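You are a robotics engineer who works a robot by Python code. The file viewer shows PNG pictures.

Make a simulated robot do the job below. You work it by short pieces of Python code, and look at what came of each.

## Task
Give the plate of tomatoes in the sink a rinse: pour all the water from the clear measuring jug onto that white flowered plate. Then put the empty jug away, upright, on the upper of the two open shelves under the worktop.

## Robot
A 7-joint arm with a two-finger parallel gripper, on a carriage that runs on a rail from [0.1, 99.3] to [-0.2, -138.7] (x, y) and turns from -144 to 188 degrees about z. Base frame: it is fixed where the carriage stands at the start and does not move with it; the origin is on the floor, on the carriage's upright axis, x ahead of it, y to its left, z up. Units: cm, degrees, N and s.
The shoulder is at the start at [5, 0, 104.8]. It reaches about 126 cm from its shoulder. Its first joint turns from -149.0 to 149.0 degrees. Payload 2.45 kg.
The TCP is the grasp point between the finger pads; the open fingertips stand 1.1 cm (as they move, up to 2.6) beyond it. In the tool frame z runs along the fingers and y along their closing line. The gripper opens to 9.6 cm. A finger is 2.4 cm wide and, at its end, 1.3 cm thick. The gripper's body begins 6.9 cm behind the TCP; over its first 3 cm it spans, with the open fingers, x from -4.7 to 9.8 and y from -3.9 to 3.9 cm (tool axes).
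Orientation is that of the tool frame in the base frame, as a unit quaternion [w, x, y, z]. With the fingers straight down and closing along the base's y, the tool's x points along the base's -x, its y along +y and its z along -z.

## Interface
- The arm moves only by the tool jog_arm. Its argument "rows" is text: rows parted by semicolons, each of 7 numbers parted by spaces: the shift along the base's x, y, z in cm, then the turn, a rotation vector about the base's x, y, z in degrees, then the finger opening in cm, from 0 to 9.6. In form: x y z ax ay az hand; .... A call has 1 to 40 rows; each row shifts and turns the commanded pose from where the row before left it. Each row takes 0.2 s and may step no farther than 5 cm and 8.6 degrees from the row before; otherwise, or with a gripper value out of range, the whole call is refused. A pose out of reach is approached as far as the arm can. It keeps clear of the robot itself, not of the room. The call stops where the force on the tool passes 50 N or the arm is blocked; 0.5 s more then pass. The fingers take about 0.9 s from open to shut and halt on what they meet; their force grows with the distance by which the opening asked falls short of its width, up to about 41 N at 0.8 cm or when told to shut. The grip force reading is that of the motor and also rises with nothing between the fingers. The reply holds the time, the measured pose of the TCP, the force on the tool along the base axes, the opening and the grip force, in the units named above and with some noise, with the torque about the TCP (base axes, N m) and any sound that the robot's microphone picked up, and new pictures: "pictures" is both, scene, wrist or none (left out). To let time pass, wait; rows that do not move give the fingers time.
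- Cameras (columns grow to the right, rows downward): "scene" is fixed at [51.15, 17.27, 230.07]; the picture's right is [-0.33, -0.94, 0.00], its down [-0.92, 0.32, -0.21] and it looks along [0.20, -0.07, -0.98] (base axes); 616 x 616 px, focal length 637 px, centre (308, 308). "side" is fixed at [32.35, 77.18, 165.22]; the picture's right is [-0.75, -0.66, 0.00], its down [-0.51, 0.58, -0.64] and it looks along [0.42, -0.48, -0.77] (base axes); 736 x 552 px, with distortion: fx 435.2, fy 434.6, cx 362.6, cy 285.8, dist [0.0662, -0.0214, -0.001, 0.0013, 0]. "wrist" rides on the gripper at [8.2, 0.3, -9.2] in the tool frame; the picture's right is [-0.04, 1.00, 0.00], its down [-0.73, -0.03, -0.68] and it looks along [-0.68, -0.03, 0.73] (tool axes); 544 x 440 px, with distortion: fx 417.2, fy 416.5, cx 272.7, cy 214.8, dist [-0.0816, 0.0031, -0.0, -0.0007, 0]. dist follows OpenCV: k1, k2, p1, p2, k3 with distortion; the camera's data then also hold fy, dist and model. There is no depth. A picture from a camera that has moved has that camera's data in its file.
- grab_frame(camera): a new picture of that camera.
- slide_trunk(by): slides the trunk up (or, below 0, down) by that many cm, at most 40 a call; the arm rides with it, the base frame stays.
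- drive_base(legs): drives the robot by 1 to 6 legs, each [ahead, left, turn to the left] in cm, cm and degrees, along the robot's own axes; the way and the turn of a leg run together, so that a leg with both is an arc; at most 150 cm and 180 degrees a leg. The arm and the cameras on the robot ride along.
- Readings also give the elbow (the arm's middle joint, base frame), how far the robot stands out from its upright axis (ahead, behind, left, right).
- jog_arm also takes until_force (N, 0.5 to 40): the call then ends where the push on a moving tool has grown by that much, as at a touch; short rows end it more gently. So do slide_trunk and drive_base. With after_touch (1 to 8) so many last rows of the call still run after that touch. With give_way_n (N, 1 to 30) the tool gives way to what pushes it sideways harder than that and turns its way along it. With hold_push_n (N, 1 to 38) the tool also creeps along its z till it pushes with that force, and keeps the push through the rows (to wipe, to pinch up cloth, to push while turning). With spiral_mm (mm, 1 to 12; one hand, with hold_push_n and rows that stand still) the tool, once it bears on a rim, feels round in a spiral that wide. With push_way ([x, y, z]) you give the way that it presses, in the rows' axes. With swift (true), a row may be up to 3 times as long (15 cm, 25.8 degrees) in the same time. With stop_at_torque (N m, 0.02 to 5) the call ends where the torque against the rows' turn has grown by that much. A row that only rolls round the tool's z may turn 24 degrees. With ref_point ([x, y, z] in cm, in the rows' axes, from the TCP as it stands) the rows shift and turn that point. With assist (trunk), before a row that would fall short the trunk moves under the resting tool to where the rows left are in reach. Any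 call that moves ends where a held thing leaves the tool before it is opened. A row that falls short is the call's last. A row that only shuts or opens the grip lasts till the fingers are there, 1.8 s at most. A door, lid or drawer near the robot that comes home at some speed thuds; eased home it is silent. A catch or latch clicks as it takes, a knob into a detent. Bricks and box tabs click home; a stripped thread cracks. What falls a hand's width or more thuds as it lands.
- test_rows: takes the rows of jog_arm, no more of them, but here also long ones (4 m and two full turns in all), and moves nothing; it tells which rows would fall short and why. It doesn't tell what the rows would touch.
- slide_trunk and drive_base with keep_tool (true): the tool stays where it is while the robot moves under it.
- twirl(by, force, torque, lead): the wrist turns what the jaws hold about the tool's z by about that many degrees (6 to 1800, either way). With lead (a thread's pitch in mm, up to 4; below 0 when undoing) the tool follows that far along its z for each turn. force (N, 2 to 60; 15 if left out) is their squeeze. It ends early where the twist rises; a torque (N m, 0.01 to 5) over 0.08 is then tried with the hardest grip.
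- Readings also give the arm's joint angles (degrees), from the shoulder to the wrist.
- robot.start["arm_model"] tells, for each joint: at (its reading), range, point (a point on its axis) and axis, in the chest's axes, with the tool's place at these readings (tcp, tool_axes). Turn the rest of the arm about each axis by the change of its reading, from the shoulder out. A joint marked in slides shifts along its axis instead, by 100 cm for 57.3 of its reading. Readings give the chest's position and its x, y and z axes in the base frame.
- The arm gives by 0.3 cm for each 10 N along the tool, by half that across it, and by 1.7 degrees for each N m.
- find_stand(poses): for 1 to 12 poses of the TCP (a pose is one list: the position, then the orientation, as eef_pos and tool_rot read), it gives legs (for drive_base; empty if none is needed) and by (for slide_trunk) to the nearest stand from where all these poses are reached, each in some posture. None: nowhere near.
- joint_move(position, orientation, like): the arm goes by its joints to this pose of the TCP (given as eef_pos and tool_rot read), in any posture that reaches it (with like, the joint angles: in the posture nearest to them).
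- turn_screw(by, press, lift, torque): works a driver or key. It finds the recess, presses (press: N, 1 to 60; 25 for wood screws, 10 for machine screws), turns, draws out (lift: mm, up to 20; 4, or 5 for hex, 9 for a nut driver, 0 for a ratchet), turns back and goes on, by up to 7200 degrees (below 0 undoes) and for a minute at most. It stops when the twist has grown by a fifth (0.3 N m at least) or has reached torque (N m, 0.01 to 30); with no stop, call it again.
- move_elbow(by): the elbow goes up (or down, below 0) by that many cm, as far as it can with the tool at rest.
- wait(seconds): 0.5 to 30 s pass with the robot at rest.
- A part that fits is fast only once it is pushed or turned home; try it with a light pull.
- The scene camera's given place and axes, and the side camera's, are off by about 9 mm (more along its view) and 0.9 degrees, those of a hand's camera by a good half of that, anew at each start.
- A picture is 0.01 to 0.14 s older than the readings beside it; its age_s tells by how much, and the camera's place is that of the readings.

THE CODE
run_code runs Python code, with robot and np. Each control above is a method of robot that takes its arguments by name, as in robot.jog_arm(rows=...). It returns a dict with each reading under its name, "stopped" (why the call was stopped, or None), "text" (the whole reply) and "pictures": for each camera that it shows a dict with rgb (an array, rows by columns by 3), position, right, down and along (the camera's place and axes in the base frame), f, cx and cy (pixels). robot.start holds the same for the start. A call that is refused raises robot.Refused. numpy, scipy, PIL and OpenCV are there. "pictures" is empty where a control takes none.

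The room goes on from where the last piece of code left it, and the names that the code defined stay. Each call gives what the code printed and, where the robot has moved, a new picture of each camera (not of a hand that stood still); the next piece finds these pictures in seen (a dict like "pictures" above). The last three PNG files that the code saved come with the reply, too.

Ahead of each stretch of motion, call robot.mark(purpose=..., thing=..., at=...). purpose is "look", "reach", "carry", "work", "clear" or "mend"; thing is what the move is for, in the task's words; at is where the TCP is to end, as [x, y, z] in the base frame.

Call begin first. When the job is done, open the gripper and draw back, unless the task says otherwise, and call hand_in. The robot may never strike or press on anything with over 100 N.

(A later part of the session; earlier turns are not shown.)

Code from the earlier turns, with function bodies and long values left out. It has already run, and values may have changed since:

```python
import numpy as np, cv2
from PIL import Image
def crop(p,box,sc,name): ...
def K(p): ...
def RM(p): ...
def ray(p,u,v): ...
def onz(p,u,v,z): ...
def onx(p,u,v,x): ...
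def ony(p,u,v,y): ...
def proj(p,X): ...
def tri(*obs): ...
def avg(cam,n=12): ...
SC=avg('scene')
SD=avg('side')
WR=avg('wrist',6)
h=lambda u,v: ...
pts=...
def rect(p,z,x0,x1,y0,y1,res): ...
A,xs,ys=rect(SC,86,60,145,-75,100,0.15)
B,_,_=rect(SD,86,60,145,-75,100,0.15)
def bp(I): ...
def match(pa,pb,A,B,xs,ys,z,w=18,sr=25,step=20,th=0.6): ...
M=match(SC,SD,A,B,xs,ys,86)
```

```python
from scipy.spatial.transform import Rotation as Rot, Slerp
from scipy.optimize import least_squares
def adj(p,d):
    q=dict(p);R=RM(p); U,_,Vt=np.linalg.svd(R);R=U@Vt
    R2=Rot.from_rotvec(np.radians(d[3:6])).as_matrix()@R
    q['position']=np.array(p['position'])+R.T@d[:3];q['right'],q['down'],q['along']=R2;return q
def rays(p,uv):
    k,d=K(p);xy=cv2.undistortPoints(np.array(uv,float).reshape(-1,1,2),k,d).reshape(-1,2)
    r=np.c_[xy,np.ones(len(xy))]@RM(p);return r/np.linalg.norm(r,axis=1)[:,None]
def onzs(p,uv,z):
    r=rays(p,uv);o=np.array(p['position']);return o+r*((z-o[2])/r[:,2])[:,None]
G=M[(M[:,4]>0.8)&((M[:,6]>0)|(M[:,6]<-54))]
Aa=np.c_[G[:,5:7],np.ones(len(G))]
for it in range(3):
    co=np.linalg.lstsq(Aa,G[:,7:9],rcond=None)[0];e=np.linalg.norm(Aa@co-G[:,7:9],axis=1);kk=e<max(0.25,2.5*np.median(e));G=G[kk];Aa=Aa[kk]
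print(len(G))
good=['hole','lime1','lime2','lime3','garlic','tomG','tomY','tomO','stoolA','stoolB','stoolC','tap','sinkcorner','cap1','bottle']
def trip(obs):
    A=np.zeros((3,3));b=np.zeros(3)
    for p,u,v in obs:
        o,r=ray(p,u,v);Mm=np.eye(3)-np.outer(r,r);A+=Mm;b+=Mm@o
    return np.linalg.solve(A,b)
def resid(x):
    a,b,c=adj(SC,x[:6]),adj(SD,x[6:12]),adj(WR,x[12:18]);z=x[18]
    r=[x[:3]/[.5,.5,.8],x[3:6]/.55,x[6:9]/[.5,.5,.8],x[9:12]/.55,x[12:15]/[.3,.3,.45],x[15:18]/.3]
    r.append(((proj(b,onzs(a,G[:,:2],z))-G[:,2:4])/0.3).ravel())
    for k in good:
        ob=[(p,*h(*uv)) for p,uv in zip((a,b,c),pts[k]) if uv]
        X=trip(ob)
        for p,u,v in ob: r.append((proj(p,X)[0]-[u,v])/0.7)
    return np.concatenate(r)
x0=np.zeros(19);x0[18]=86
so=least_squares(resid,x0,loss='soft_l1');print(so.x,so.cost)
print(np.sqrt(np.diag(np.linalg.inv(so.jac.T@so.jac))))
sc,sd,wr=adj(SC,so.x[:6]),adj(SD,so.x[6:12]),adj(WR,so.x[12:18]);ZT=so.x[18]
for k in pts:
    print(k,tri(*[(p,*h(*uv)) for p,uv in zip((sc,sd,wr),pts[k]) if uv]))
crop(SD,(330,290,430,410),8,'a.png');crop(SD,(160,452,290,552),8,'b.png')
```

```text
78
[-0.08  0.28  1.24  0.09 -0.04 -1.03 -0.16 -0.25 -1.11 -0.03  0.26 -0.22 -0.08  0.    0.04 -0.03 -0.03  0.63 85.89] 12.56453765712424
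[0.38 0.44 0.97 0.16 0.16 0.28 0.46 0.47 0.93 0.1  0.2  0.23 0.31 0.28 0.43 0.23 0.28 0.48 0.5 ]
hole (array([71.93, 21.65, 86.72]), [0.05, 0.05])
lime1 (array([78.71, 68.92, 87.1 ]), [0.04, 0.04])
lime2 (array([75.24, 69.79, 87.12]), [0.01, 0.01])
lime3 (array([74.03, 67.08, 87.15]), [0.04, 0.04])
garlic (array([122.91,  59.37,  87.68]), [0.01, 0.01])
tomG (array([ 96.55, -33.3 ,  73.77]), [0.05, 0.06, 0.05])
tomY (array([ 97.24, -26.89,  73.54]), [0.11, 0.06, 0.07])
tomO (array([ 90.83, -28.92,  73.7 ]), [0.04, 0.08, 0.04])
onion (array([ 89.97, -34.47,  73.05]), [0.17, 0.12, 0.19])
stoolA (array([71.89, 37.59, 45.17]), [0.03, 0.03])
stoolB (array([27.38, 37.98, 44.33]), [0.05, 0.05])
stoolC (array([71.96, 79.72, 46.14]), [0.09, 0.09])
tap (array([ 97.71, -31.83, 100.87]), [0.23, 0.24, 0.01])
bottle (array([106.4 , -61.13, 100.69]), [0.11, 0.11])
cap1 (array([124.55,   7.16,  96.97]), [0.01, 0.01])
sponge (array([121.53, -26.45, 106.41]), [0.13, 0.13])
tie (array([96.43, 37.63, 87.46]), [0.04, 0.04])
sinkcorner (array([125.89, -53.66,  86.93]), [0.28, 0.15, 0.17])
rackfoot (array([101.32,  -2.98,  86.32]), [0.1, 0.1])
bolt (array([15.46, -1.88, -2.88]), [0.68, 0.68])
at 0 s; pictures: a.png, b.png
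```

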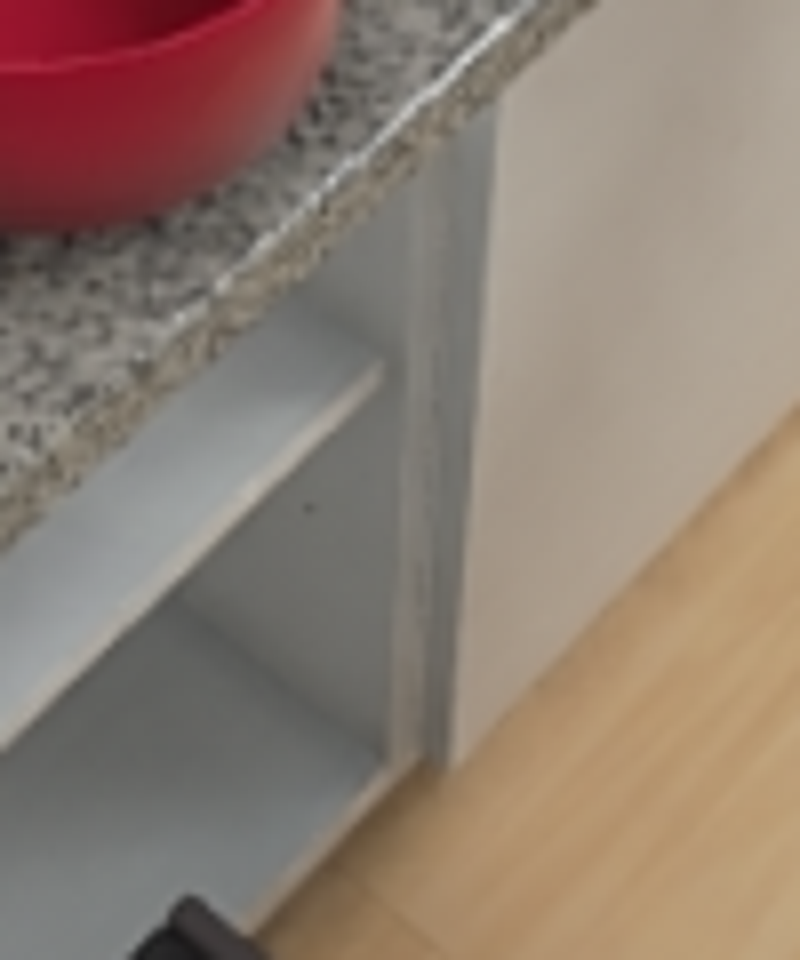

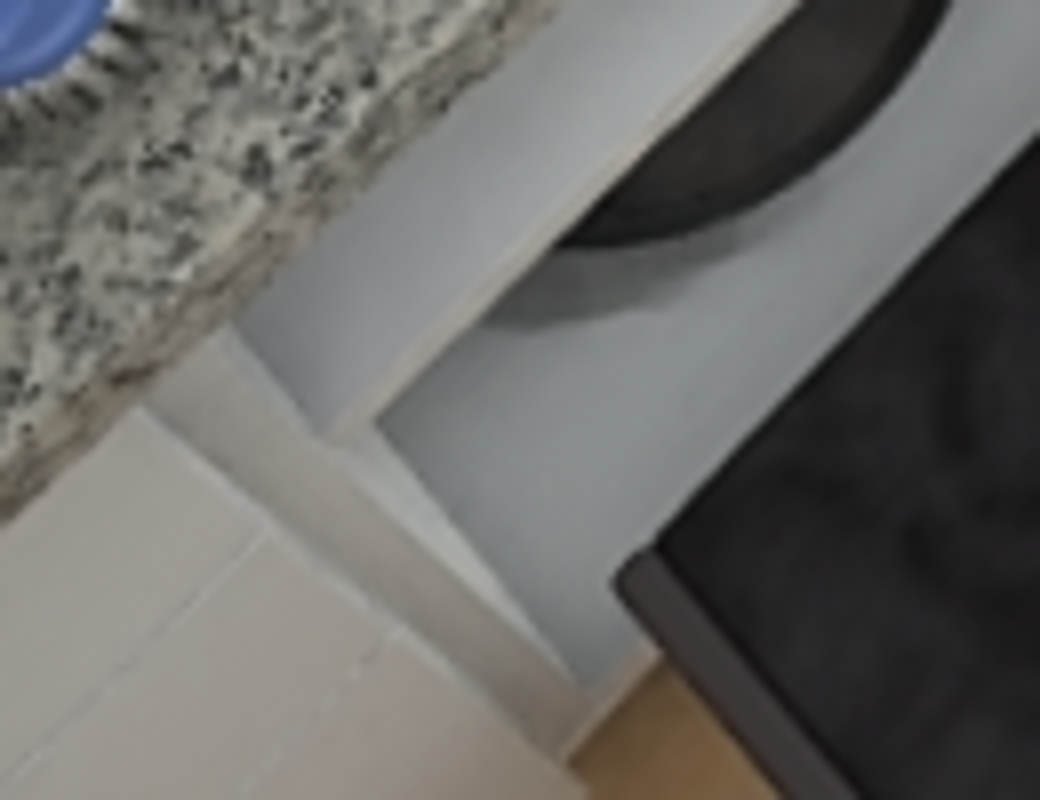

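```python
ca=lambda u,v:(330+(u+.5)/8-.5,290+(v+.5)/8-.5)
cb=lambda u,v:(160+(u+.5)/8-.5,452+(v+.5)/8-.5)
print('edge',onz(sd,*ca(500,22),ZT),onz(sd,*ca(220,288),ZT),onz(sd,*cb(255,210),ZT))
print('edge sc',onz(sc,*h(300,822),ZT),onz(sc,*h(900,611),ZT))
for X in (70,):
    print('under',onx(sd,*ca(497,98),X),onx(sd,*cb(230,320),X))
for X in (72,73,74,75,76,77,78):
    print(X,'doorbot',onx(sd,*ca(452,768),X),'carc bot',onx(sd,*ca(388,762),X),'carc top',onx(sd,*ca(412,185),X),'shelf',onx(sd,*ca(382,360),X),'shelfL',onx(sd,*cb(370,415),X),'carcL',onx(sd,*cb(590,690),X))
print(tri((sd,*ca(452,768)),(sc,*h(582,738))))
def circ(c,r,z,n=60):
    t=np.linspace(0,2*np.pi,n);return np.c_[c[0]+r*np.cos(t),c[1]+r*np.sin(t),np.full(n,z)]
def over(p,box,s,curves,name,dots=True):
    im=np.array(Image.fromarray(p['rgb']).crop(box).resize((int((box[2]-box[0])*s),int((box[3]-box[1])*s)),Image.BICUBIC))
    for C in curves:
        uv=(proj(p,C)-box[:2]+.5)*s-.5
        for q in uv:
            if abs(q).max()<1e4: cv2.circle(im,(int(round(q[0])),int(round(q[1]))),1,(255,255,0),-1)
    Image.fromarray(im).save(name)
ja=lambda u,v:(40+(u+.5)/6-.5,300+(v+.5)/6-.5)
jb=lambda u,v:(190+(u+.5)/6-.5,250+(v+.5)/6-.5)
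print('handle glint',tri((sc,*ja(549,315)),(sd,*jb(575,206))))
print('handle root',tri((sc,*ja(465,352)),(sd,*jb(532,262))))
print('handle end',tri((sc,*ja(640,335)),(sd,*jb(625,365))))
def fitc(P):
    A=np.c_[2*P[:,:2],np.ones(len(P))];s=np.linalg.lstsq(A,(P[:,:2]**2).sum(1),rcond=None)[0];return s[:2],np.sqrt(s[2]+s[0]**2+s[1]**2)
print('bot',fitc(onzs(sd,[jb(*q) for q in [(310,628),(360,668),(420,682),(480,668),(540,625),(572,570)]],ZT)))
print('bot',fitc(onzs(sc,[ja(*q) for q in [(525,350),(540,410),(525,470),(490,515)]],ZT)))
for z in (98,99,100,101,102):
  print(z,fitc(onzs(sd,[jb(*q) for q in [(310,482),(400,468),(480,428),(530,368),(548,300),(200,272),(165,350)]],z)),fitc(onzs(sc,[ja(*q) for q in [(460,370),(430,470),(310,545),(225,228),(160,272),(430,280)]],z)))
rb_s=[(293,682),(385,587),(479,680),(385,771),(320,615),(450,745)];rb_d=[(578,535),(668,465),(758,525),(670,598),(610,580),(730,575)]
for z in (94,95,96,97,98,99):
  print('bowl',z,fitc(onzs(sc,[h(*q) for q in rb_s],z)),fitc(onzs(sd,[h(*q) for q in rb_d],z)))
```

```text
edge [70.32 24.49 85.89] [70.19 37.1  85.89] [70.53 79.87 85.89]
edge sc [70.58 48.15 85.89] [ 69.7  -23.67  85.89]
under [70.   24.81 82.79] [70.   81.58 83.79]
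72 doorbot [72.   21.76 32.24] carc bot [72.   26.15 39.23] carc top [72.   26.23 78.01] shelf [72.   27.43 69.48] shelfL [72.   81.24 69.48] carcL [72.   82.4  41.01]
73 doorbot [73.   20.36 28.88] carc bot [73.   24.86 36.04] carc top [73.   24.94 75.8 ] shelf [73.   26.17 67.06] shelfL [73.   81.33 67.05] carcL [73.   82.52 37.87]
74 doorbot [74.   18.96 25.52] carc bot [74.   23.57 32.86] carc top [74.   23.65 73.59] shelf [74.   24.91 64.63] shelfL [74.   81.42 64.62] carcL [74.   82.64 34.73]
75 doorbot [75.   17.55 22.16] carc bot [75.   22.28 29.67] carc top [75.   22.36 71.37] shelf [75.   23.65 62.2 ] shelfL [75.   81.51 62.2 ] carcL [75.   82.76 31.59]
76 doorbot [76.   16.15 18.8 ] carc bot [76.   20.99 26.49] carc top [76.   21.07 69.16] shelf [76.   22.39 59.78] shelfL [76.   81.6  59.77] carcL [76.   82.88 28.45]
77 doorbot [77.   14.75 15.44] carc bot [77.   19.69 23.3 ] carc top [77.   19.78 66.95] shelf [77.   21.13 57.35] shelfL [77.   81.69 57.34] carcL [77.   83.   25.31]
78 doorbot [78.   13.35 12.08] carc bot [78.   18.4  20.12] carc top [78.   18.49 64.74] shelf [78.   19.87 54.93] shelfL [78.   81.78 54.92] carcL [78.   83.11 22.17]
(array([77.11, 14.68, 15.24]), [0.05, 0.05])
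handle glint (array([81.69, 45.51, 98.84]), [0.13, 0.13])
handle root (array([81.13, 48.33, 99.05]), [0.21, 0.21])
handle end (array([82.11, 44.71, 88.7 ]), [0.04, 0.04])
bot (array([82.55, 53.98]), np.float64(4.887317881286713))
bot (array([82.74, 54.31]), np.float64(4.926843035987406))
98 (array([83.92, 53.34]), np.float64(6.130701511000694)) (array([82.76, 54.73]), np.float64(5.9054057789151715))
99 (array([83.16, 53.69]), np.float64(6.040845680264923)) (array([82.52, 54.44]), np.float64(5.860257329961396))
100 (array([82.4 , 54.05]), np.float64(5.9509898495294165)) (array([82.28, 54.16]), np.float64(5.815108881007681))
101 (array([81.64, 54.41]), np.float64(5.861134018794383)) (array([82.04, 53.87]), np.float64(5.769960432053083))
102 (array([80.88, 54.76]), np.float64(5.771278188058543)) (array([81.79, 53.59]), np.float64(5.724811983098853))
bowl 94 (array([80.95, 33.2 ]), np.float64(10.033717851996522)) (array([81.74, 31.81]), np.float64(10.102236427909885))
bowl 95 (array([80.73, 33.08]), np.float64(9.959283604557047)) (array([81.05, 32.45]), np.float64(9.962370882987273))
bowl 96 (array([80.51, 32.96]), np.float64(9.884849357117178)) (array([80.37, 33.08]), np.float64(9.822505338064143))
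bowl 97 (array([80.29, 32.84]), np.float64(9.810415109677493)) (array([79.68, 33.72]), np.float64(9.682639793141664))
bowl 98 (array([80.07, 32.72]), np.float64(9.735980862237733)) (array([78.99, 34.35]), np.float64(9.542774248219184))
bowl 99 (array([79.85, 32.61]), np.float64(9.661546614798352)) (array([78.31, 34.99]), np.float64(9.402908703295878))
at 0 s; pictures: none, as the robot has not moved
```

```python
print('pad corners (base; TCP 79.7,-44.55,109.9)')
for q in [(243,322),(278,418),(198,632),(132,527)]: print(ony(wr,*h(*q),-44.55-4.8)-[79.7,-44.55,109.9])
for q in [(878,297),(848,402),(947,615),(1000,505)]: print(ony(wr,*h(*q),-44.55+4.8)-[79.7,-44.55,109.9])
print('tap base',tri((sc,*h(793,232)),(sd,*h(763,258)),(wr,*h(780,600))))
print('tap top',tri((sc,*h(850,128)),(sd,*h(822,92))))
print('plate');
for z in (72,73): print(onzs(sc,[h(*q) for q in [(733,380),(885,331),(943,482),(795,531),(810,343),(920,400),(870,515),(750,460)]],z)); print(onzs(wr,[h(*q) for q in [(622,200),(830,14),(1010,180),(750,366)]],z))
print('basin',onzs(sc,[h(*q) for q in [(700,440),(800,262),(1010,340),(900,530)]],86.5))
print('rack',[ony(sc,*h(625,165),y) for y in (-2,-3,-4)], 'foot top',tri((sc,*h(635,392)),(sd,*h(738,312))))
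print('sugar',tri((sc,*h(603,340)),(sd,*h(695,285))),'soy',tri((sc,*h(1120,255)),(sd,*h(990,153))),'ladle',tri((sc,*h(1180,232)),(sd,*h(1022,92))))
def q2R(q): return Rot.from_quat([q[1],q[2],q[3],q[0]])
def R2q(R): x,y,z,w=R.as_quat(); return [w,x,y,z]
def toolR(psi,pit):
    s=np.array([np.cos(np.radians(psi)),np.sin(np.radians(psi)),0]);u=np.array([0,0,1.]);c,n=np.cos(np.radians(pit)),np.sin(np.radians(pit))
    z=c*s-n*u;x=n*s+c*u;return Rot.from_matrix(np.c_[x,np.cross(z,x),z])
def mkrows(P,Rs,g):
    g=np.broadcast_to(g,(len(P),));out=[];mx=[0,0]
    for i in range(1,len(P)):
        d=np.array(P[i])-np.array(P[i-1]);w=np.degrees((Rs[i]*Rs[i-1].inv()).as_rotvec())
        mx=[max(mx[0],np.linalg.norm(d)),max(mx[1],np.linalg.norm(w))]
        out.append(' '.join('%.4f'%v for v in [*d,*w,g[i]]))
    print(len(out),'rows, max step',np.round(mx,2));return '; '.join(out)
def ss(t): t=np.clip(t,0,1); return t*t*(3-2*t)
def line(p0,R0,p1,R1,n,g0,g1=None):
    s=ss(np.linspace(0,1,n+1));g1=g0 if g1 is None else g1
    P=np.array(p0)+s[:,None]*(np.array(p1)-np.array(p0));Rs=Slerp([0,1],Rot.concatenate([R0,R1]))(s)
    return mkrows(P,Rs,g0+s*(g1-g0))
last=robot.start
rows=line(last['eef_pos'],q2R(last['tool_rot']),[82.4,36.5,103.5],toolR(90,32),27,9.6,5.0)
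print(robot.test_rows(rows=rows)['text'])
crop(SD,(490,0,620,130),7,'a.png');crop(SC,(500,110,616,240),7,'b.png')
```

```text
pad corners (base; TCP 79.7,-44.55,109.9)
[-0.75 -4.8  -1.27]
[ 1.37 -4.8  -1.4 ]
[ 1.26 -4.8   3.03]
[-1.03 -4.8   3.15]
[-1.16  4.8  -1.  ]
[ 0.91  4.8  -1.03]
[0.5  4.8  3.43]
[-1.45  4.8   3.38]
tap base (array([118.82, -29.96,  85.31]), [0.35, 0.27, 0.21])
tap top (array([112.38, -31.2 , 113.24]), [1.73, 1.73])
plate
[[107.71 -19.19  72.  ]
 [107.19 -40.56  72.  ]
 [ 85.29 -39.48  72.  ]
 [ 85.79 -19.15  72.  ]
 [109.04 -30.62  72.  ]
 [ 96.65 -41.1   72.  ]
 [ 84.45 -28.96  72.  ]
 [ 96.66 -17.25  72.  ]]
[[ 95.98 -40.73  72.  ]
 [ 85.1  -29.84  72.  ]
 [ 94.83 -16.75  72.  ]
 [109.24 -31.11  72.  ]]
[[107.35 -18.96  73.  ]
 [106.83 -40.2   73.  ]
 [ 85.07 -39.12  73.  ]
 [ 85.57 -18.92  73.  ]
 [108.67 -30.31  73.  ]
 [ 96.36 -40.73  73.  ]
 [ 84.24 -28.66  73.  ]
 [ 96.37 -17.03  73.  ]]
[[ 95.47 -40.81  73.  ]
 [ 84.81 -30.14  73.  ]
 [ 94.34 -17.34  73.  ]
 [108.44 -31.39  73.  ]]
basin [[ 96.8   -9.43  86.5 ]
 [113.92 -29.01  86.5 ]
 [ 95.75 -48.81  86.5 ]
 [ 78.5  -27.24  86.5 ]]
rack [array([102.72,  -2.  , 139.76]), array([105.39,  -3.  , 135.16]), array([108.05,  -4.  , 130.56])] foot top (array([101.55,  -2.95,  95.74]), [0.05, 0.05])
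sugar (array([107.81,  -1.3 ,  98.06]), [0.17, 0.17]) soy (array([ 96.34, -58.57,  99.23]), [0.49, 0.49]) ladle (array([ 93.69, -59.96, 108.44]), [0.08, 0.08])
27 rows, max step [4.52 5.75]
would fall short: row 8, 9, 10, 11, 12, 14 (row 8: joint 6 at its end (1 is at the shoulder); short by 3.6 cm and 5.0 degrees; another posture of the arm reaches the last pose; with assist the robot looks for a place from which the rows are in reach)
at 0 s; pictures: scene, wrist, side, a.png, b.png
```

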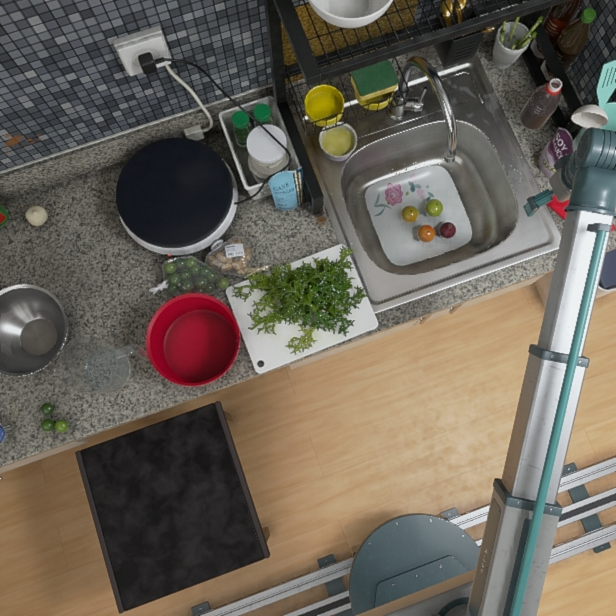

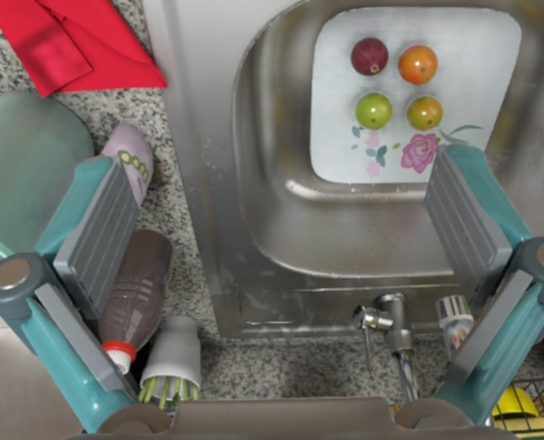

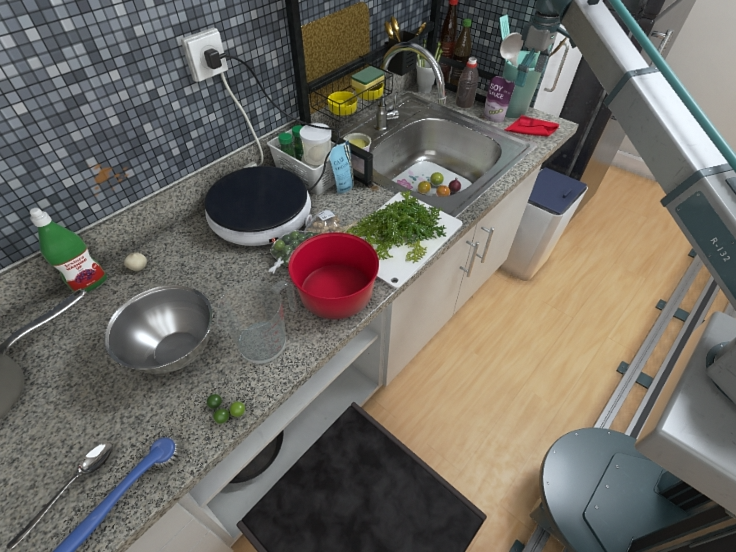

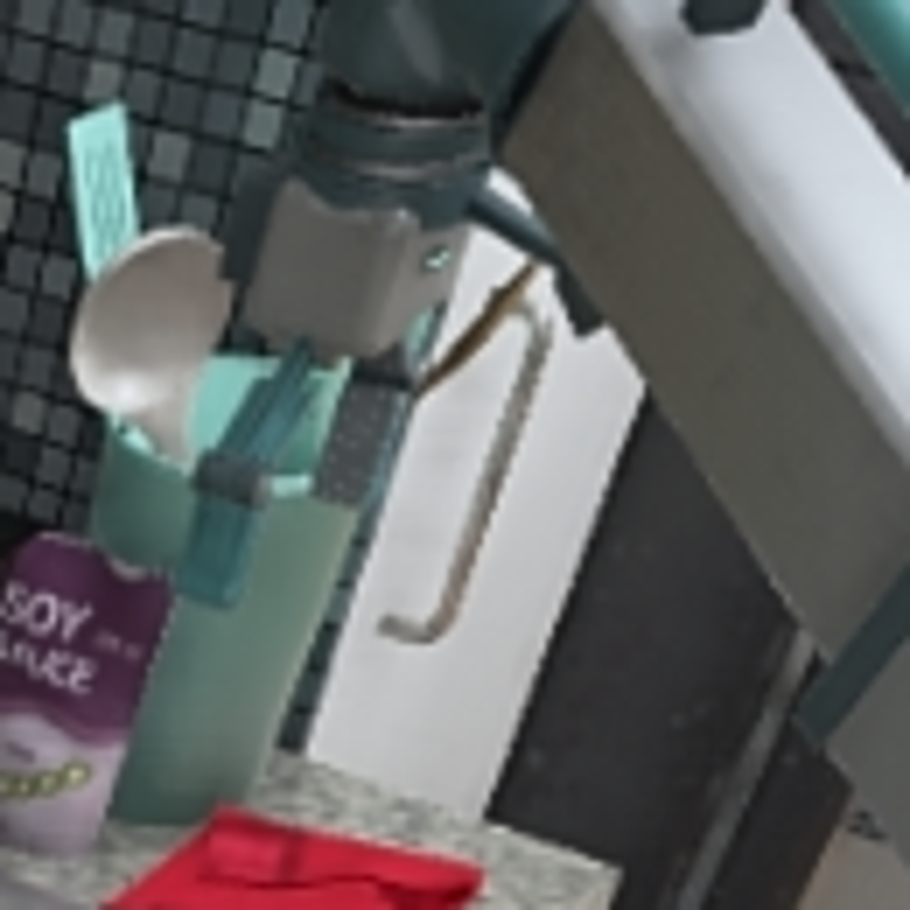

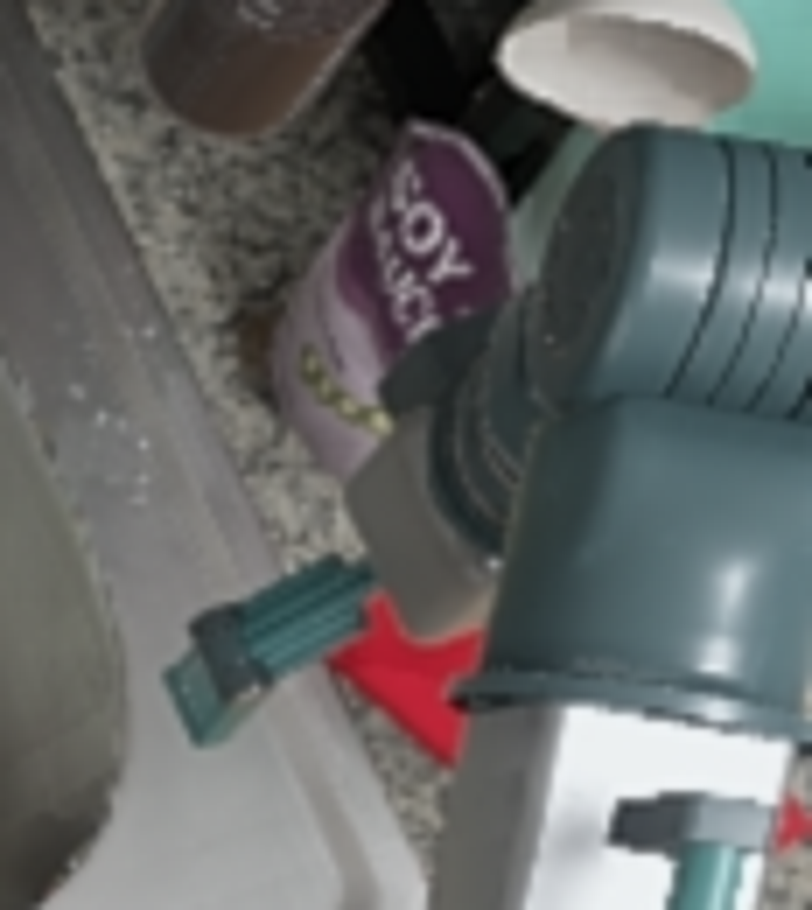

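```python
AM=robot.start['arm_model']
def fk(q,chest):
    p=np.array(AM['tcp'],float);R=Rot.from_matrix(np.array(AM['tool_axes']).T)
    for i in range(6,-1,-1):
        d=q[i]-AM['at'][i];a=np.array(AM['axis'][i],float);a/=np.linalg.norm(a)
        if AM['slides'][i]: p=p+a*d*100/57.3
        else:
            r=Rot.from_rotvec(a*np.radians(d));o=np.array(AM['point'][i]);p=o+r.apply(p-o);R=r*R
    return p+chest,R
def ik(p,R,q0,chest=(0,0,104.75)):
    def f(x):
        a,b=fk([x[0],x[1],x[2],x[2],x[3],x[4],x[5]],np.array(chest));return np.r_[a-p,np.degrees((b*R.inv()).as_rotvec())]
    x=least_squares(f,[q0[0],q0[1],(q0[2]+q0[3])/2,*q0[4:]]).x;return np.array([x[0],x[1],x[2],x[2],*x[3:]])
def chk(P,Rs,q0,chest=(0,0,104.75),every=2):
    q=q0
    for i in range(len(P)):
        q=ik(P[i],Rs[i],q,chest)
        if i%every==0 or i==len(P)-1: print(i,np.round(P[i],1),'wrist',np.round(P[i]-Rs[i].apply([0,0,21.66]),1),q.round(1))
    return q
PIT=32
n=28;t=np.linspace(0,1,n+1);s_=ss(t)
p0=np.array(last['eef_pos']);p1=np.array([82.4,37.5,103.0])
P=p0+s_[:,None]*(p1-p0)
Rs=[toolR(180-90*ss(a/0.8),90+(PIT-90)*ss((a-0.33)/0.67)) for a in t]
q=chk(P,Rs,last['joint angles'])
rows=mkrows(P,Rs,9.6+(5.0-9.6)*ss((t-.2)/.5));print(robot.test_rows(rows=rows)['text'])
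print('pour')
for psi in (50,):
    sdir=np.array([np.cos(np.radians(psi)),np.sin(np.radians(psi)),0])
    liptool=toolR(90,PIT).inv().apply([0,16,2.5])
    PP=[];RR=[]
    for ph,z in [(0,104),(30,95),(60,86),(75,83),(90,81),(115,81)]:
        R=toolR(psi,PIT+ph);RR.append(R);PP.append(np.array([91,-27,z])-R.apply(liptool))
    q2=chk(PP,RR,q,every=1)
print('shelf');chk([np.array(a) for a in [(51,45,100),(51,45,66),(82,45,62)]],[toolR(0,PIT)]*3,q,every=1)
```

```text
0 [ 79.7 -44.6 109.9] wrist [ 79.7 -44.6 131.6] [  30.8  107.1   12.9   12.9   -0.  -107.1  -30.8]
2 [ 79.7 -43.4 109.8] wrist [ 79.7 -43.4 131.5] [  30.1  107.2   12.7   12.7   -0.  -107.2  -28.1]
4 [ 79.8 -40.  109.5] wrist [ 79.8 -40.  131.2] [  28.1  107.3   12.3   12.3   -0.  -107.3  -20.5]
6 [ 80.  -34.9 109.1] wrist [ 80.  -34.9 130.7] [  24.9  107.4   11.7   11.7   -0.  -107.4   -9. ]
8 [ 80.2 -28.3 108.5] wrist [ 80.2 -28.3 130.2] [  20.6  107.6   11.    11.    -0.  -107.6    5.6]
10 [ 80.5 -20.6 107.9] wrist [ 80.6 -20.7 129.5] [  15.3  107.6   10.4   10.4    0.1 -107.8   22.5]
12 [ 80.8 -12.3 107.2] wrist [ 81.6 -13.2 128.8] [   9.8  107.2   10.1   10.1    2.3 -109.8   40.7]
14 [ 81.1  -3.5 106.4] wrist [ 82.7  -6.6 127.8] [   4.9  106.5   10.1   10.1    8.3 -111.4   59.4]
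16 [ 81.3   5.2 105.7] wrist [ 83.3  -0.9 126.4] [   0.6  105.5   10.1   10.1   17.4 -110.2   76.9]
18 [ 81.6  13.6 105. ] wrist [ 83.1   4.2 124.5] [  -3.   104.1    9.9    9.9   27.  -105.3   91. ]
20 [ 81.9  21.2 104.4] wrist [ 82.5   8.7 122. ] [ -6.4 102.5   9.7   9.7  35.7 -98.1 100.1]
22 [ 82.1  27.8 103.8] wrist [ 82.1  12.8 119.4] [ -9.4 100.6   9.6   9.6  43.3 -91.3 104. ]
24 [ 82.3  33.  103.4] wrist [ 82.3  16.1 117. ] [-11.7  98.8   9.7   9.7  49.9 -86.5 104.2]
26 [ 82.4  36.3 103.1] wrist [ 82.4  18.3 115.2] [-13.3  97.5   9.8   9.8  54.5 -83.3 103.7]
28 [ 82.4  37.5 103. ] wrist [ 82.4  19.1 114.5] [-13.9  97.    9.8   9.8  56.2 -82.1 103.4]
28 rows, max step [4.41 6.65]
every row is in reach
pour
0 [ 80.7 -39.3 101.5] wrist [ 68.9 -53.3 113. ] [ 39.8  95.6  10.8  10.8  58.1 -92.9  94.9]
1 [ 81.3 -38.6 100.8] wrist [ 74.8 -46.4 120. ] [ 33.6 100.3  11.2  11.2  28.  -96.1 100.5]
2 [ 84.5 -34.8  98.6] wrist [ 85.  -34.2 120.3] [  23.2  100.1   12.1   12.1   -1.9 -100.7  106.5]
3 [ 86.8 -32.   97.8] wrist [ 90.9 -27.2 118.5] [  17.6   98.7   12.9   12.9  -16.2 -104.8  109.1]
4 [ 89.4 -28.9  97. ] wrist [ 96.8 -20.1 115.4] [  12.4   96.4   13.9   13.9  -29.9 -109.8  110.6]
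5 [ 93.9 -23.6  96.6] wrist [105.6  -9.6 108.4] [   5.5   92.    15.8   15.8  -52.6 -119.6  108.7]
shelf
0 [ 51  45 100] wrist [ 32.6  45.  111.5] [-58.4  97.3   2.1   2.1 128.8  68.1  65.7]
1 [51 45 66] wrist [32.6 45.  77.5] [-58.4  62.7   3.8   3.8 110.3  50.4 100.7]
2 [82 45 62] wrist [63.6 45.  73.5] [-37.5  67.1   9.8   9.8 113.6  34.3  84.2]
at 0 s; pictures: scene, wrist, side
```

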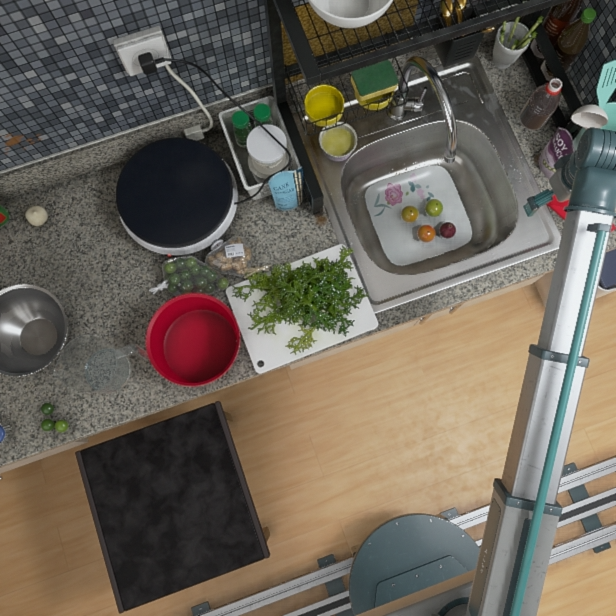

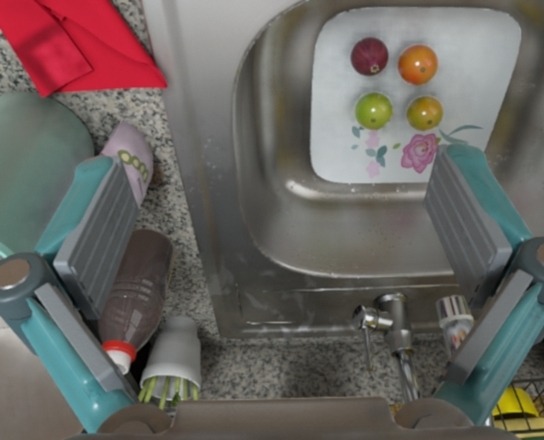

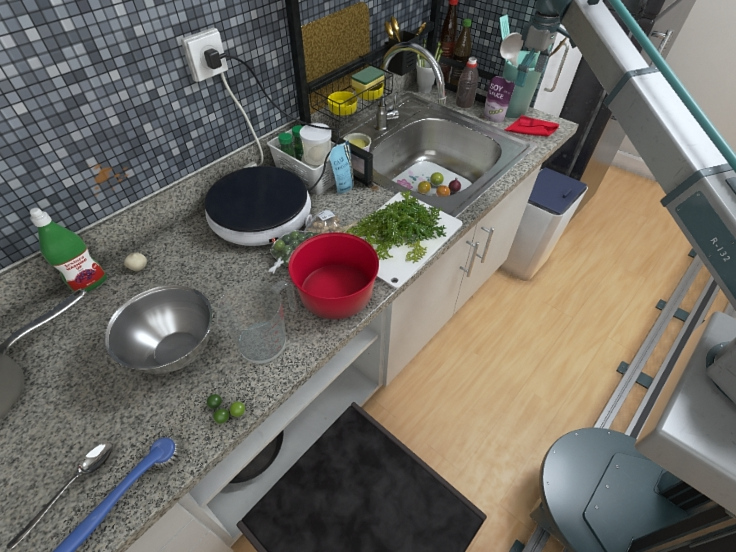

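```python
robot.mark(purpose='reach',thing='clear measuring jug (handle)',at=[82.4,45.0,97.5])
last=robot.jog_arm(rows=rows);print(last['text'])
W1=avg('wrist',8);crop(W1,(0,0,544,440),2,'a.png')
```

```text
time_s: 6.2
eef_pos: [82.33, 37.45, 103.03]
tool_rot: [-0.344, 0.619, 0.618, 0.342]
force: [-0.8, -0.5, -0.6]
torque: [0.0, -0.01, 0.0]
gripper_width: 5.01
grip_force: 0.1
joint angles: [-13.8, 96.9, 10.1, 9.5, 56.3, -82.2, 103.4]
elbow: [72.82, 16.56, 113.27]
joints allow a turn about the tool's z of: [60.0, -270.0]
trunk travel left (down, up): [-55.3, 15.7]
robot x, y, heading: [-0.17, -0.07, -0.0]
stands out: [86.9, 21.8, 120.3, 159.8]
chest position: [-0.0, -0.03, 104.69]
chest axes: [[1.0, 0.0, 0.0], [0.0, 1.0, 0.0], [0.0, 0.0, 1.0]]
at 6 s; pictures: scene, wrist, side, a.png
```

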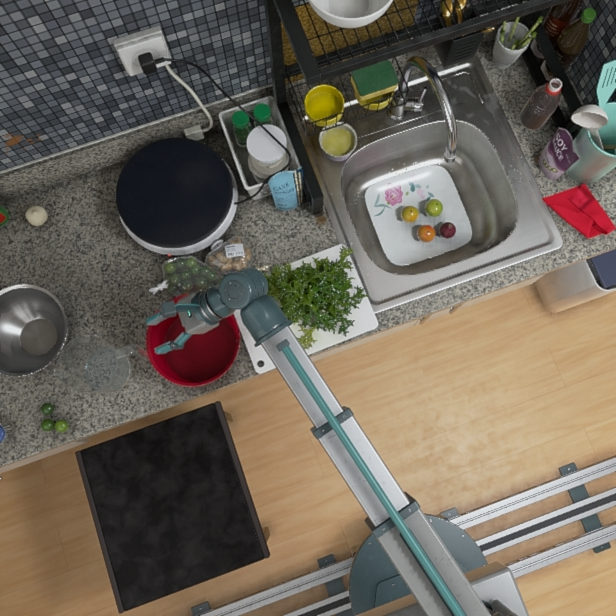

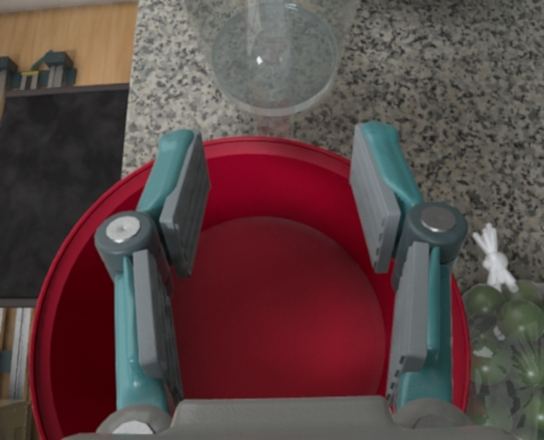

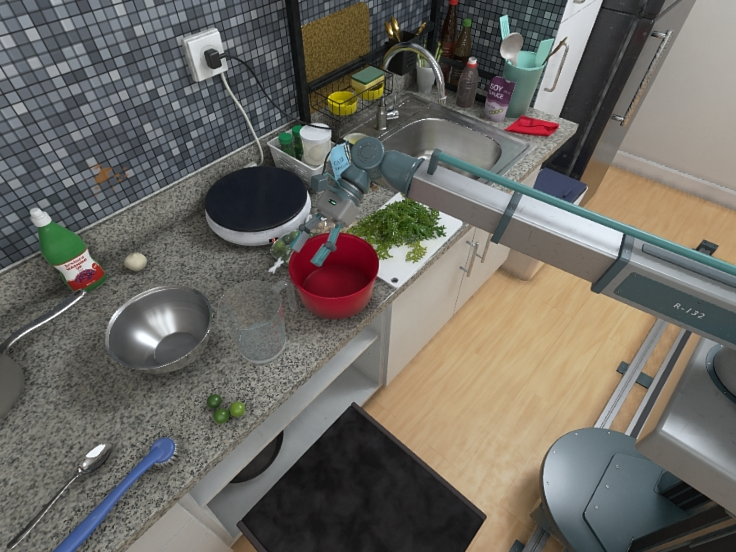

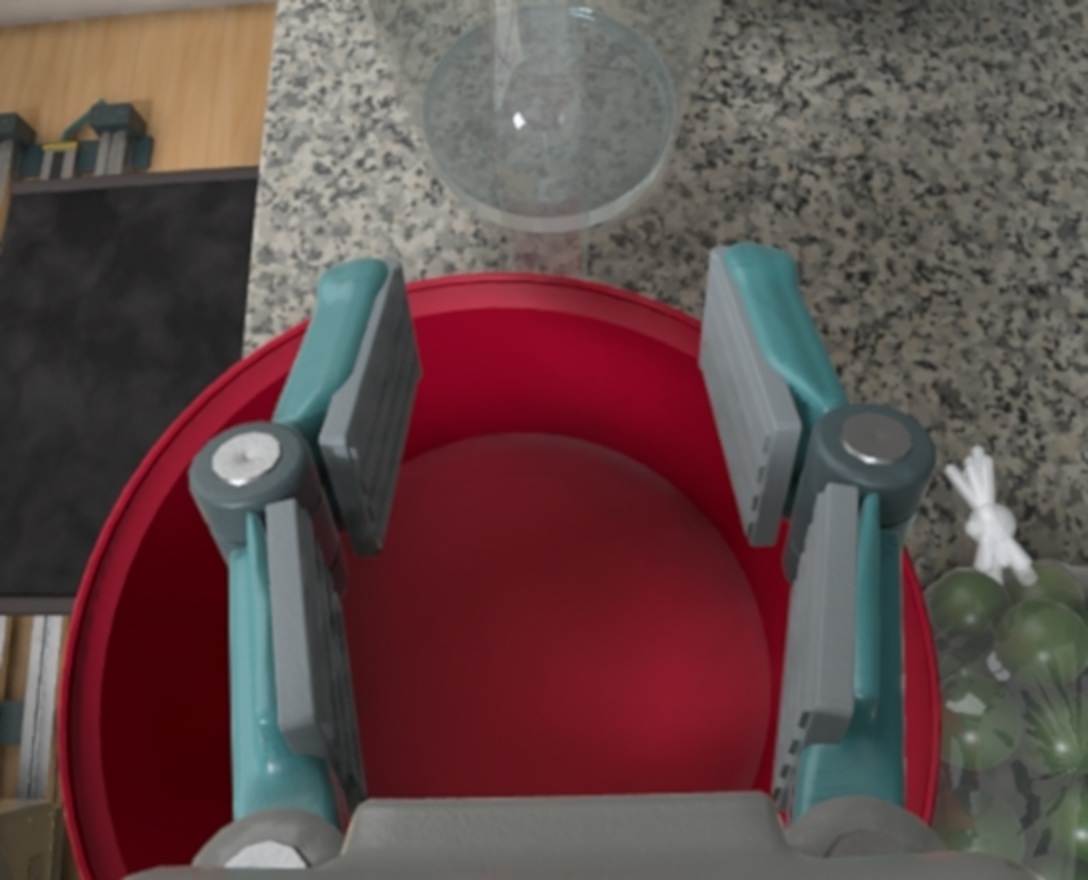

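```python
SC1=avg('scene');SD1=avg('side')
w1=adj(W1,so.x[12:18])
A,xs,ys=rect(sd,ZT,66,106,36,66,0.1);B,_,_=rect(w1,ZT,66,106,36,66,0.1)
B=cv2.GaussianBlur(B,(0,0),1.3)
M1=match(sd,w1,A,B,xs,ys,ZT,w=18,sr=15,step=15,th=0.75);print(M1[::3,4:])
def enh(p,box,s,name,g=2.5):
    im=np.array(Image.fromarray(p['rgb']).crop(box).resize((int((box[2]-box[0])*s),int((box[3]-box[1])*s)),Image.BICUBIC)).astype(float)
    m=np.median(im);Image.fromarray(np.clip((im-m)*g+128,0,255).astype(np.uint8)).save(name)
enh(W1,(175,0,375,160),5,'a.png');enh(SD1,(255,265,315,325),14,'b.png');crop(SD1,(280,130,400,290),6,'c.png')
```

```text
[[  0.88 101.2   52.2   -0.08   0.77]
 [  0.83  99.7   52.2   -0.08   0.74]
 [  0.93  99.7   47.7   -0.01   0.73]
 [  0.79  99.7   43.2    0.03   0.76]
 [  0.83  98.2   50.7   -0.05   0.7 ]
 [  0.91  98.2   46.2    0.02   0.7 ]
 [  0.8   96.7   55.2   -0.1    0.67]
 [  0.94  96.7   50.7   -0.07   0.67]
 [  0.94  96.7   46.2    0.01   0.66]
 [  0.86  95.2   55.2   -0.11   0.65]
 [  0.94  95.2   50.7   -0.07   0.62]
 [  0.94  95.2   46.2   -0.     0.64]
 [  0.83  93.7   56.7   -0.16   0.62]
 [  0.95  93.7   52.2   -0.09   0.59]
 [  0.94  93.7   47.7   -0.01   0.6 ]
 [  0.88  92.2   56.7   -0.16   0.58]
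 [  0.93  92.2   52.2   -0.1    0.57]
 [  0.83  92.2   47.7   -0.03   0.58]
 [  0.9   90.7   55.2   -0.13   0.54]
 [  0.95  90.7   50.7   -0.07   0.55]
 [  0.76  77.2   52.2   -0.05   0.22]
 [  0.86  75.7   56.7   -0.11   0.2 ]
 [  0.91  75.7   52.2   -0.03   0.2 ]
 [  0.93  74.2   56.7   -0.1    0.18]
 [  0.93  74.2   52.2   -0.03   0.18]
 [  0.94  72.7   56.7   -0.11   0.14]
 [  0.88  72.7   52.2    0.     0.16]
 [  0.85  71.2   58.2   -0.1    0.13]]
at 6 s; pictures: a.png, b.png, c.png
```

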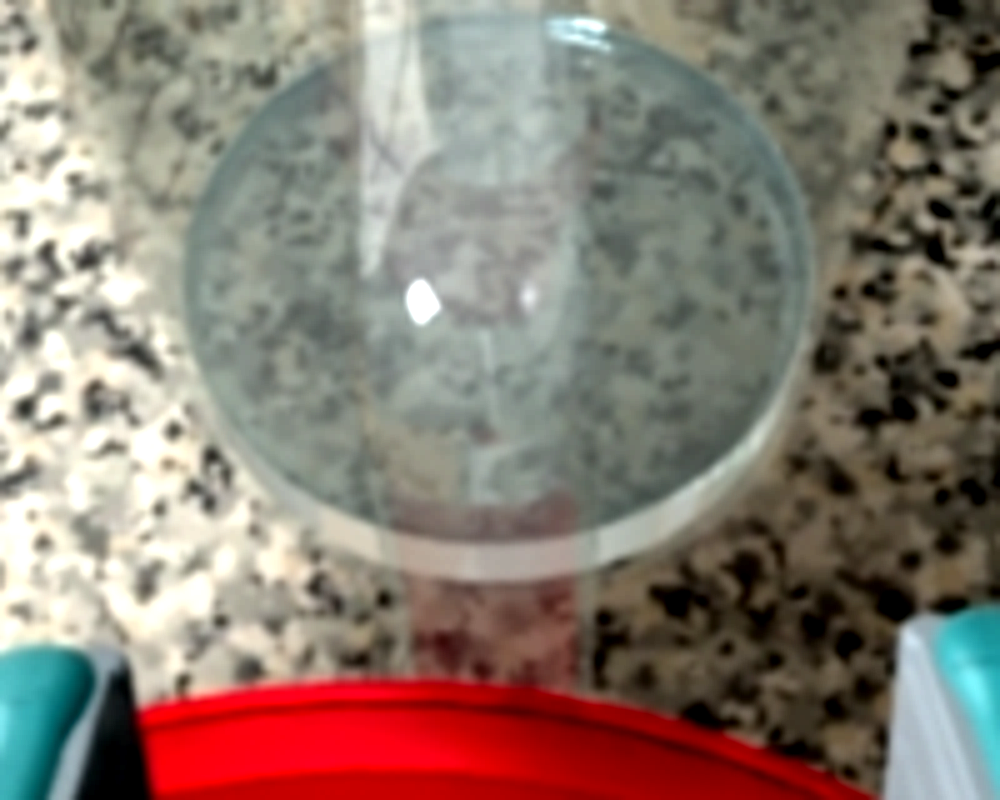

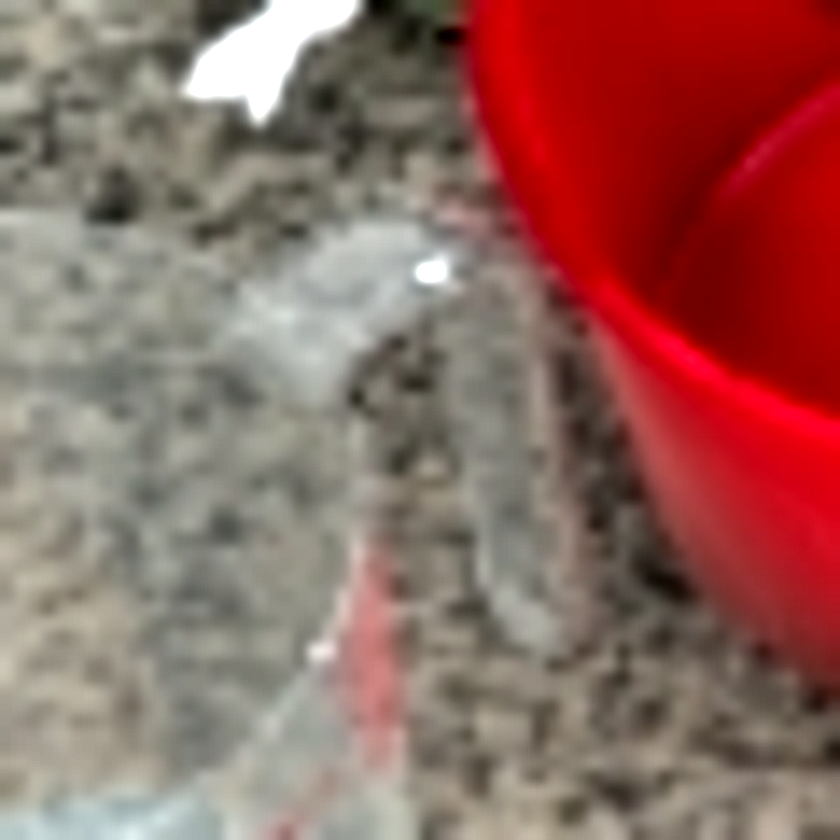

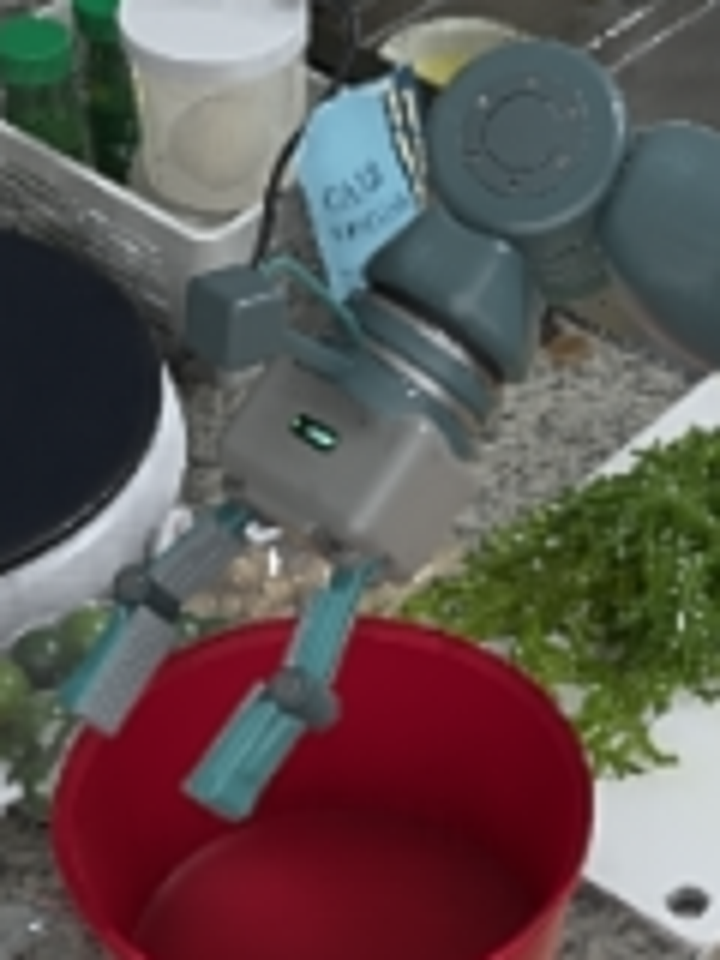

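```python
cc=lambda u,v:(280+(u+.5)/6-.5,130+(v+.5)/6-.5)
T1p=np.array(last['eef_pos']);T1R=q2R(last['tool_rot'])
def resid2(x):
    r=[resid(x[:19])]
    a,b,c=adj(SC,x[:6]),adj(SD,x[6:12]),adj(W1,x[12:18]);z=x[18]
    r.append(((proj(b,onzs(c,M1[::2,2:4],z))-M1[::2,:2])/0.3).ravel())
    kx,ky,kz,px,pz0,pz1=x[19:25]
    T=lambda v:T1p+T1R.apply(v)
    for v,uv in [((kx,-ky,kz),(245,458)),((kx,ky,kz),(876,440)),((px,-2.5,pz1),(400,265)),((-px,-2.5,pz1),(420,368)),((px,2.5,pz1),(712,252)),((-px,2.5,pz1),(700,360)),((px,-2.5,pz0),(358,448)),((-px,-2.5,pz0),(380,548)),((px,2.5,pz0),(765,435)),((-px,2.5,pz0),(752,540))]:
        r.append((proj(c,T(v))[0]-h(*uv))/2.5)
    for v,uv in [((kx,-ky,kz),(290,690)),((kx,ky,kz),(132,582)),((-px,2.5,pz1),(112,733)),((px,2.5,pz1),(78,712))]:
        r.append((proj(b,T(v))[0]-cc(*uv))/1.0)
    return np.concatenate(r)
so2=least_squares(resid2,np.r_[so.x,1.3,3.7,-3,1.05,-2,2.3],loss='soft_l1');print(so2.x,so2.cost)
print(np.sqrt(np.diag(np.linalg.inv(so2.jac.T@so2.jac))))
DS,DD,DW,ZT=so2.x[:6],so2.x[6:12],so2.x[12:18],so2.x[18]
sc,sd,wr,w1=adj(SC,DS),adj(SD,DD),adj(WR,DW),adj(W1,DW);sd1=adj(SD1,DD);sc1=adj(SC1,DS)
for k in ('tomG','tomY','tomO','onion','tap','stoolA','stoolB','stoolC'):
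    print(k,tri(*[(p,*h(*uv)) for p,uv in zip((sc,sd,wr),pts[k]) if uv]))
wa=lambda u,v:(175+(u+.5)/5-.5,(v+.5)/5-.5)
hb=lambda u,v:(255+(u+.5)/14-.5,265+(v+.5)/14-.5)
print('glint',tri((sc,*ja(549,315)),(sd,*hb(432,270)),(w1,*wa(422,302))))
print('bot',fitc(onzs(sd,[jb(*q) for q in [(310,628),(360,668),(420,682),(480,668),(540,625),(572,570)]],ZT)))
print('bot w',fitc(onzs(w1,[wa(*q) for q in [(270,500),(370,560),(490,582),(620,555),(740,470),(800,370)]],ZT)))
for z in (88,89,90): print('water',z,fitc(onzs(w1,[wa(*q) for q in [(183,290),(500,15),(815,280),(490,543),(280,95),(720,90)]],z)))
for z in (99,100,101):
  print(z,fitc(onzs(sd,[jb(*q) for q in [(310,482),(400,468),(480,428),(530,368),(548,300),(200,272),(165,350)]]+[hb(30,212)],z)),fitc(onzs(sc,[ja(*q) for q in [(460,370),(430,470),(310,545),(225,228),(160,272),(430,280)]],z)))
for z in (95,96,97): print('bowl',z,fitc(onzs(w1,[h(*q) for q in [(58,720),(150,460),(300,322),(510,271),(690,318),(942,720)]],z)),fitc(onzs(sd,[h(*q) for q in rb_d],z)))
print('near side outline');
for q in [(335,395),(370,335),(430,305),(445,380),(465,500),(490,620),(545,660),(590,620)]: print(q,onx(sd,*hb(*q),81.4))
print('far side outline')
for q in [(235,300),(330,230),(400,215),(470,210),(540,290),(560,420),(590,560)]: print(q,onx(sd,*hb(*q),83.1),onx(sd,*hb(*q),81.5))
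for q,y in [((358,250),45.6),((590,250),45.6),((385,650),44.3),((595,650),44.3)]: print(ony(w1,*wa(*q),y))
print(onz(w1,*wa(360,10),99),onz(w1,*wa(585,10),99))
```

```text
[-0.    0.03  0.35  0.18  0.04 -0.53  0.21  0.14 -1.93 -0.02  0.51  0.2  -0.35  0.06  0.05  0.03  0.01  0.01 85.51  1.06  3.89 -1.88  1.04 -1.7
  2.57] 22.440187616909476
[0.35 0.35 0.32 0.12 0.13 0.11 0.2  0.25 0.34 0.09 0.1  0.1  0.05 0.19 0.21 0.17 0.16 0.11 0.24 0.16 0.08 0.3  0.04 0.27 0.27]
tomG (array([ 97.07, -33.36,  73.41]), [0.08, 0.06, 0.05])
tomY (array([ 97.74, -26.89,  73.21]), [0.12, 0.07, 0.07])
tomO (array([ 91.25, -28.93,  73.44]), [0.09, 0.11, 0.06])
onion (array([ 90.4 , -34.53,  72.78]), [0.19, 0.13, 0.15])
tap (array([ 98.34, -31.94, 100.67]), [0.22, 0.22, 0.03])
stoolA (array([71.6 , 37.86, 44.53]), [0.03, 0.03])
stoolB (array([26.71, 37.87, 43.69]), [0.05, 0.05])
stoolC (array([71.3 , 80.33, 45.52]), [0.1, 0.1])
glint (array([81.54, 45.9 , 98.46]), [0.11, 0.18, 0.09])
bot (array([82.29, 54.49]), np.float64(4.930751054458527))
bot w (array([81.92, 55.07]), np.float64(5.076885786943117))
water 88 (array([82.02, 53.96]), np.float64(4.751857443833))
water 89 (array([82.04, 53.21]), np.float64(4.574461493573127))
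water 90 (array([82.06, 52.47]), np.float64(4.39706554331416))
99 (array([82.77, 54.24]), np.float64(6.108047977539469)) (array([82.21, 54.88]), np.float64(5.897318783230116))
100 (array([82. , 54.6]), np.float64(6.017708203669264)) (array([81.97, 54.6 ]), np.float64(5.852204239359321))
101 (array([81.24, 54.95]), np.float64(5.927368429800163)) (array([81.73, 54.31]), np.float64(5.807089695488837))
bowl 95 (array([80.46, 33.33]), np.float64(10.332562211331252)) (array([80.78, 32.93]), np.float64(10.012032744768515))
bowl 96 (array([80.56, 33.36]), np.float64(9.810365660961596)) (array([80.09, 33.56]), np.float64(9.872223212932068))
bowl 97 (array([80.67, 33.39]), np.float64(9.288169110591815)) (array([79.4 , 34.19]), np.float64(9.732413681095363))
near side outline
(335, 395) [81.4  48.21 97.93]
(370, 335) [81.4  47.41 98.58]
(430, 305) [81.4  46.32 98.28]
(445, 380) [81.4  46.34 96.57]
(465, 500) [81.4  46.46 93.78]
(490, 620) [81.4  46.48 90.78]
(545, 660) [81.4  45.66 88.9 ]
(590, 620) [81.4  44.68 88.99]
far side outline
(235, 300) [83.1  48.42 98.92] [ 81.5   49.34 101.01]
(330, 230) [83.1  46.62 98.91] [ 81.5   47.59 101.  ]
(400, 215) [83.1  45.41 98.19] [ 81.5   46.42 100.31]
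(470, 210) [83.1  44.2  97.26] [81.5  45.25 99.4 ]
(540, 290) [83.1  43.25 94.54] [81.5  44.33 96.77]
(560, 420) [83.1  43.36 91.44] [81.5  44.43 93.76]
(590, 560) [83.1  43.32 87.75] [81.5  44.39 90.19]
[81.02 45.6  99.51]
[83.03 45.6  99.38]
[80.82 44.3  94.47]
[83.08 44.3  94.3 ]
[80.99 48.69 99.  ] [83.1  48.58 99.  ]
at 6 s; pictures: none, as the robot has not moved
```

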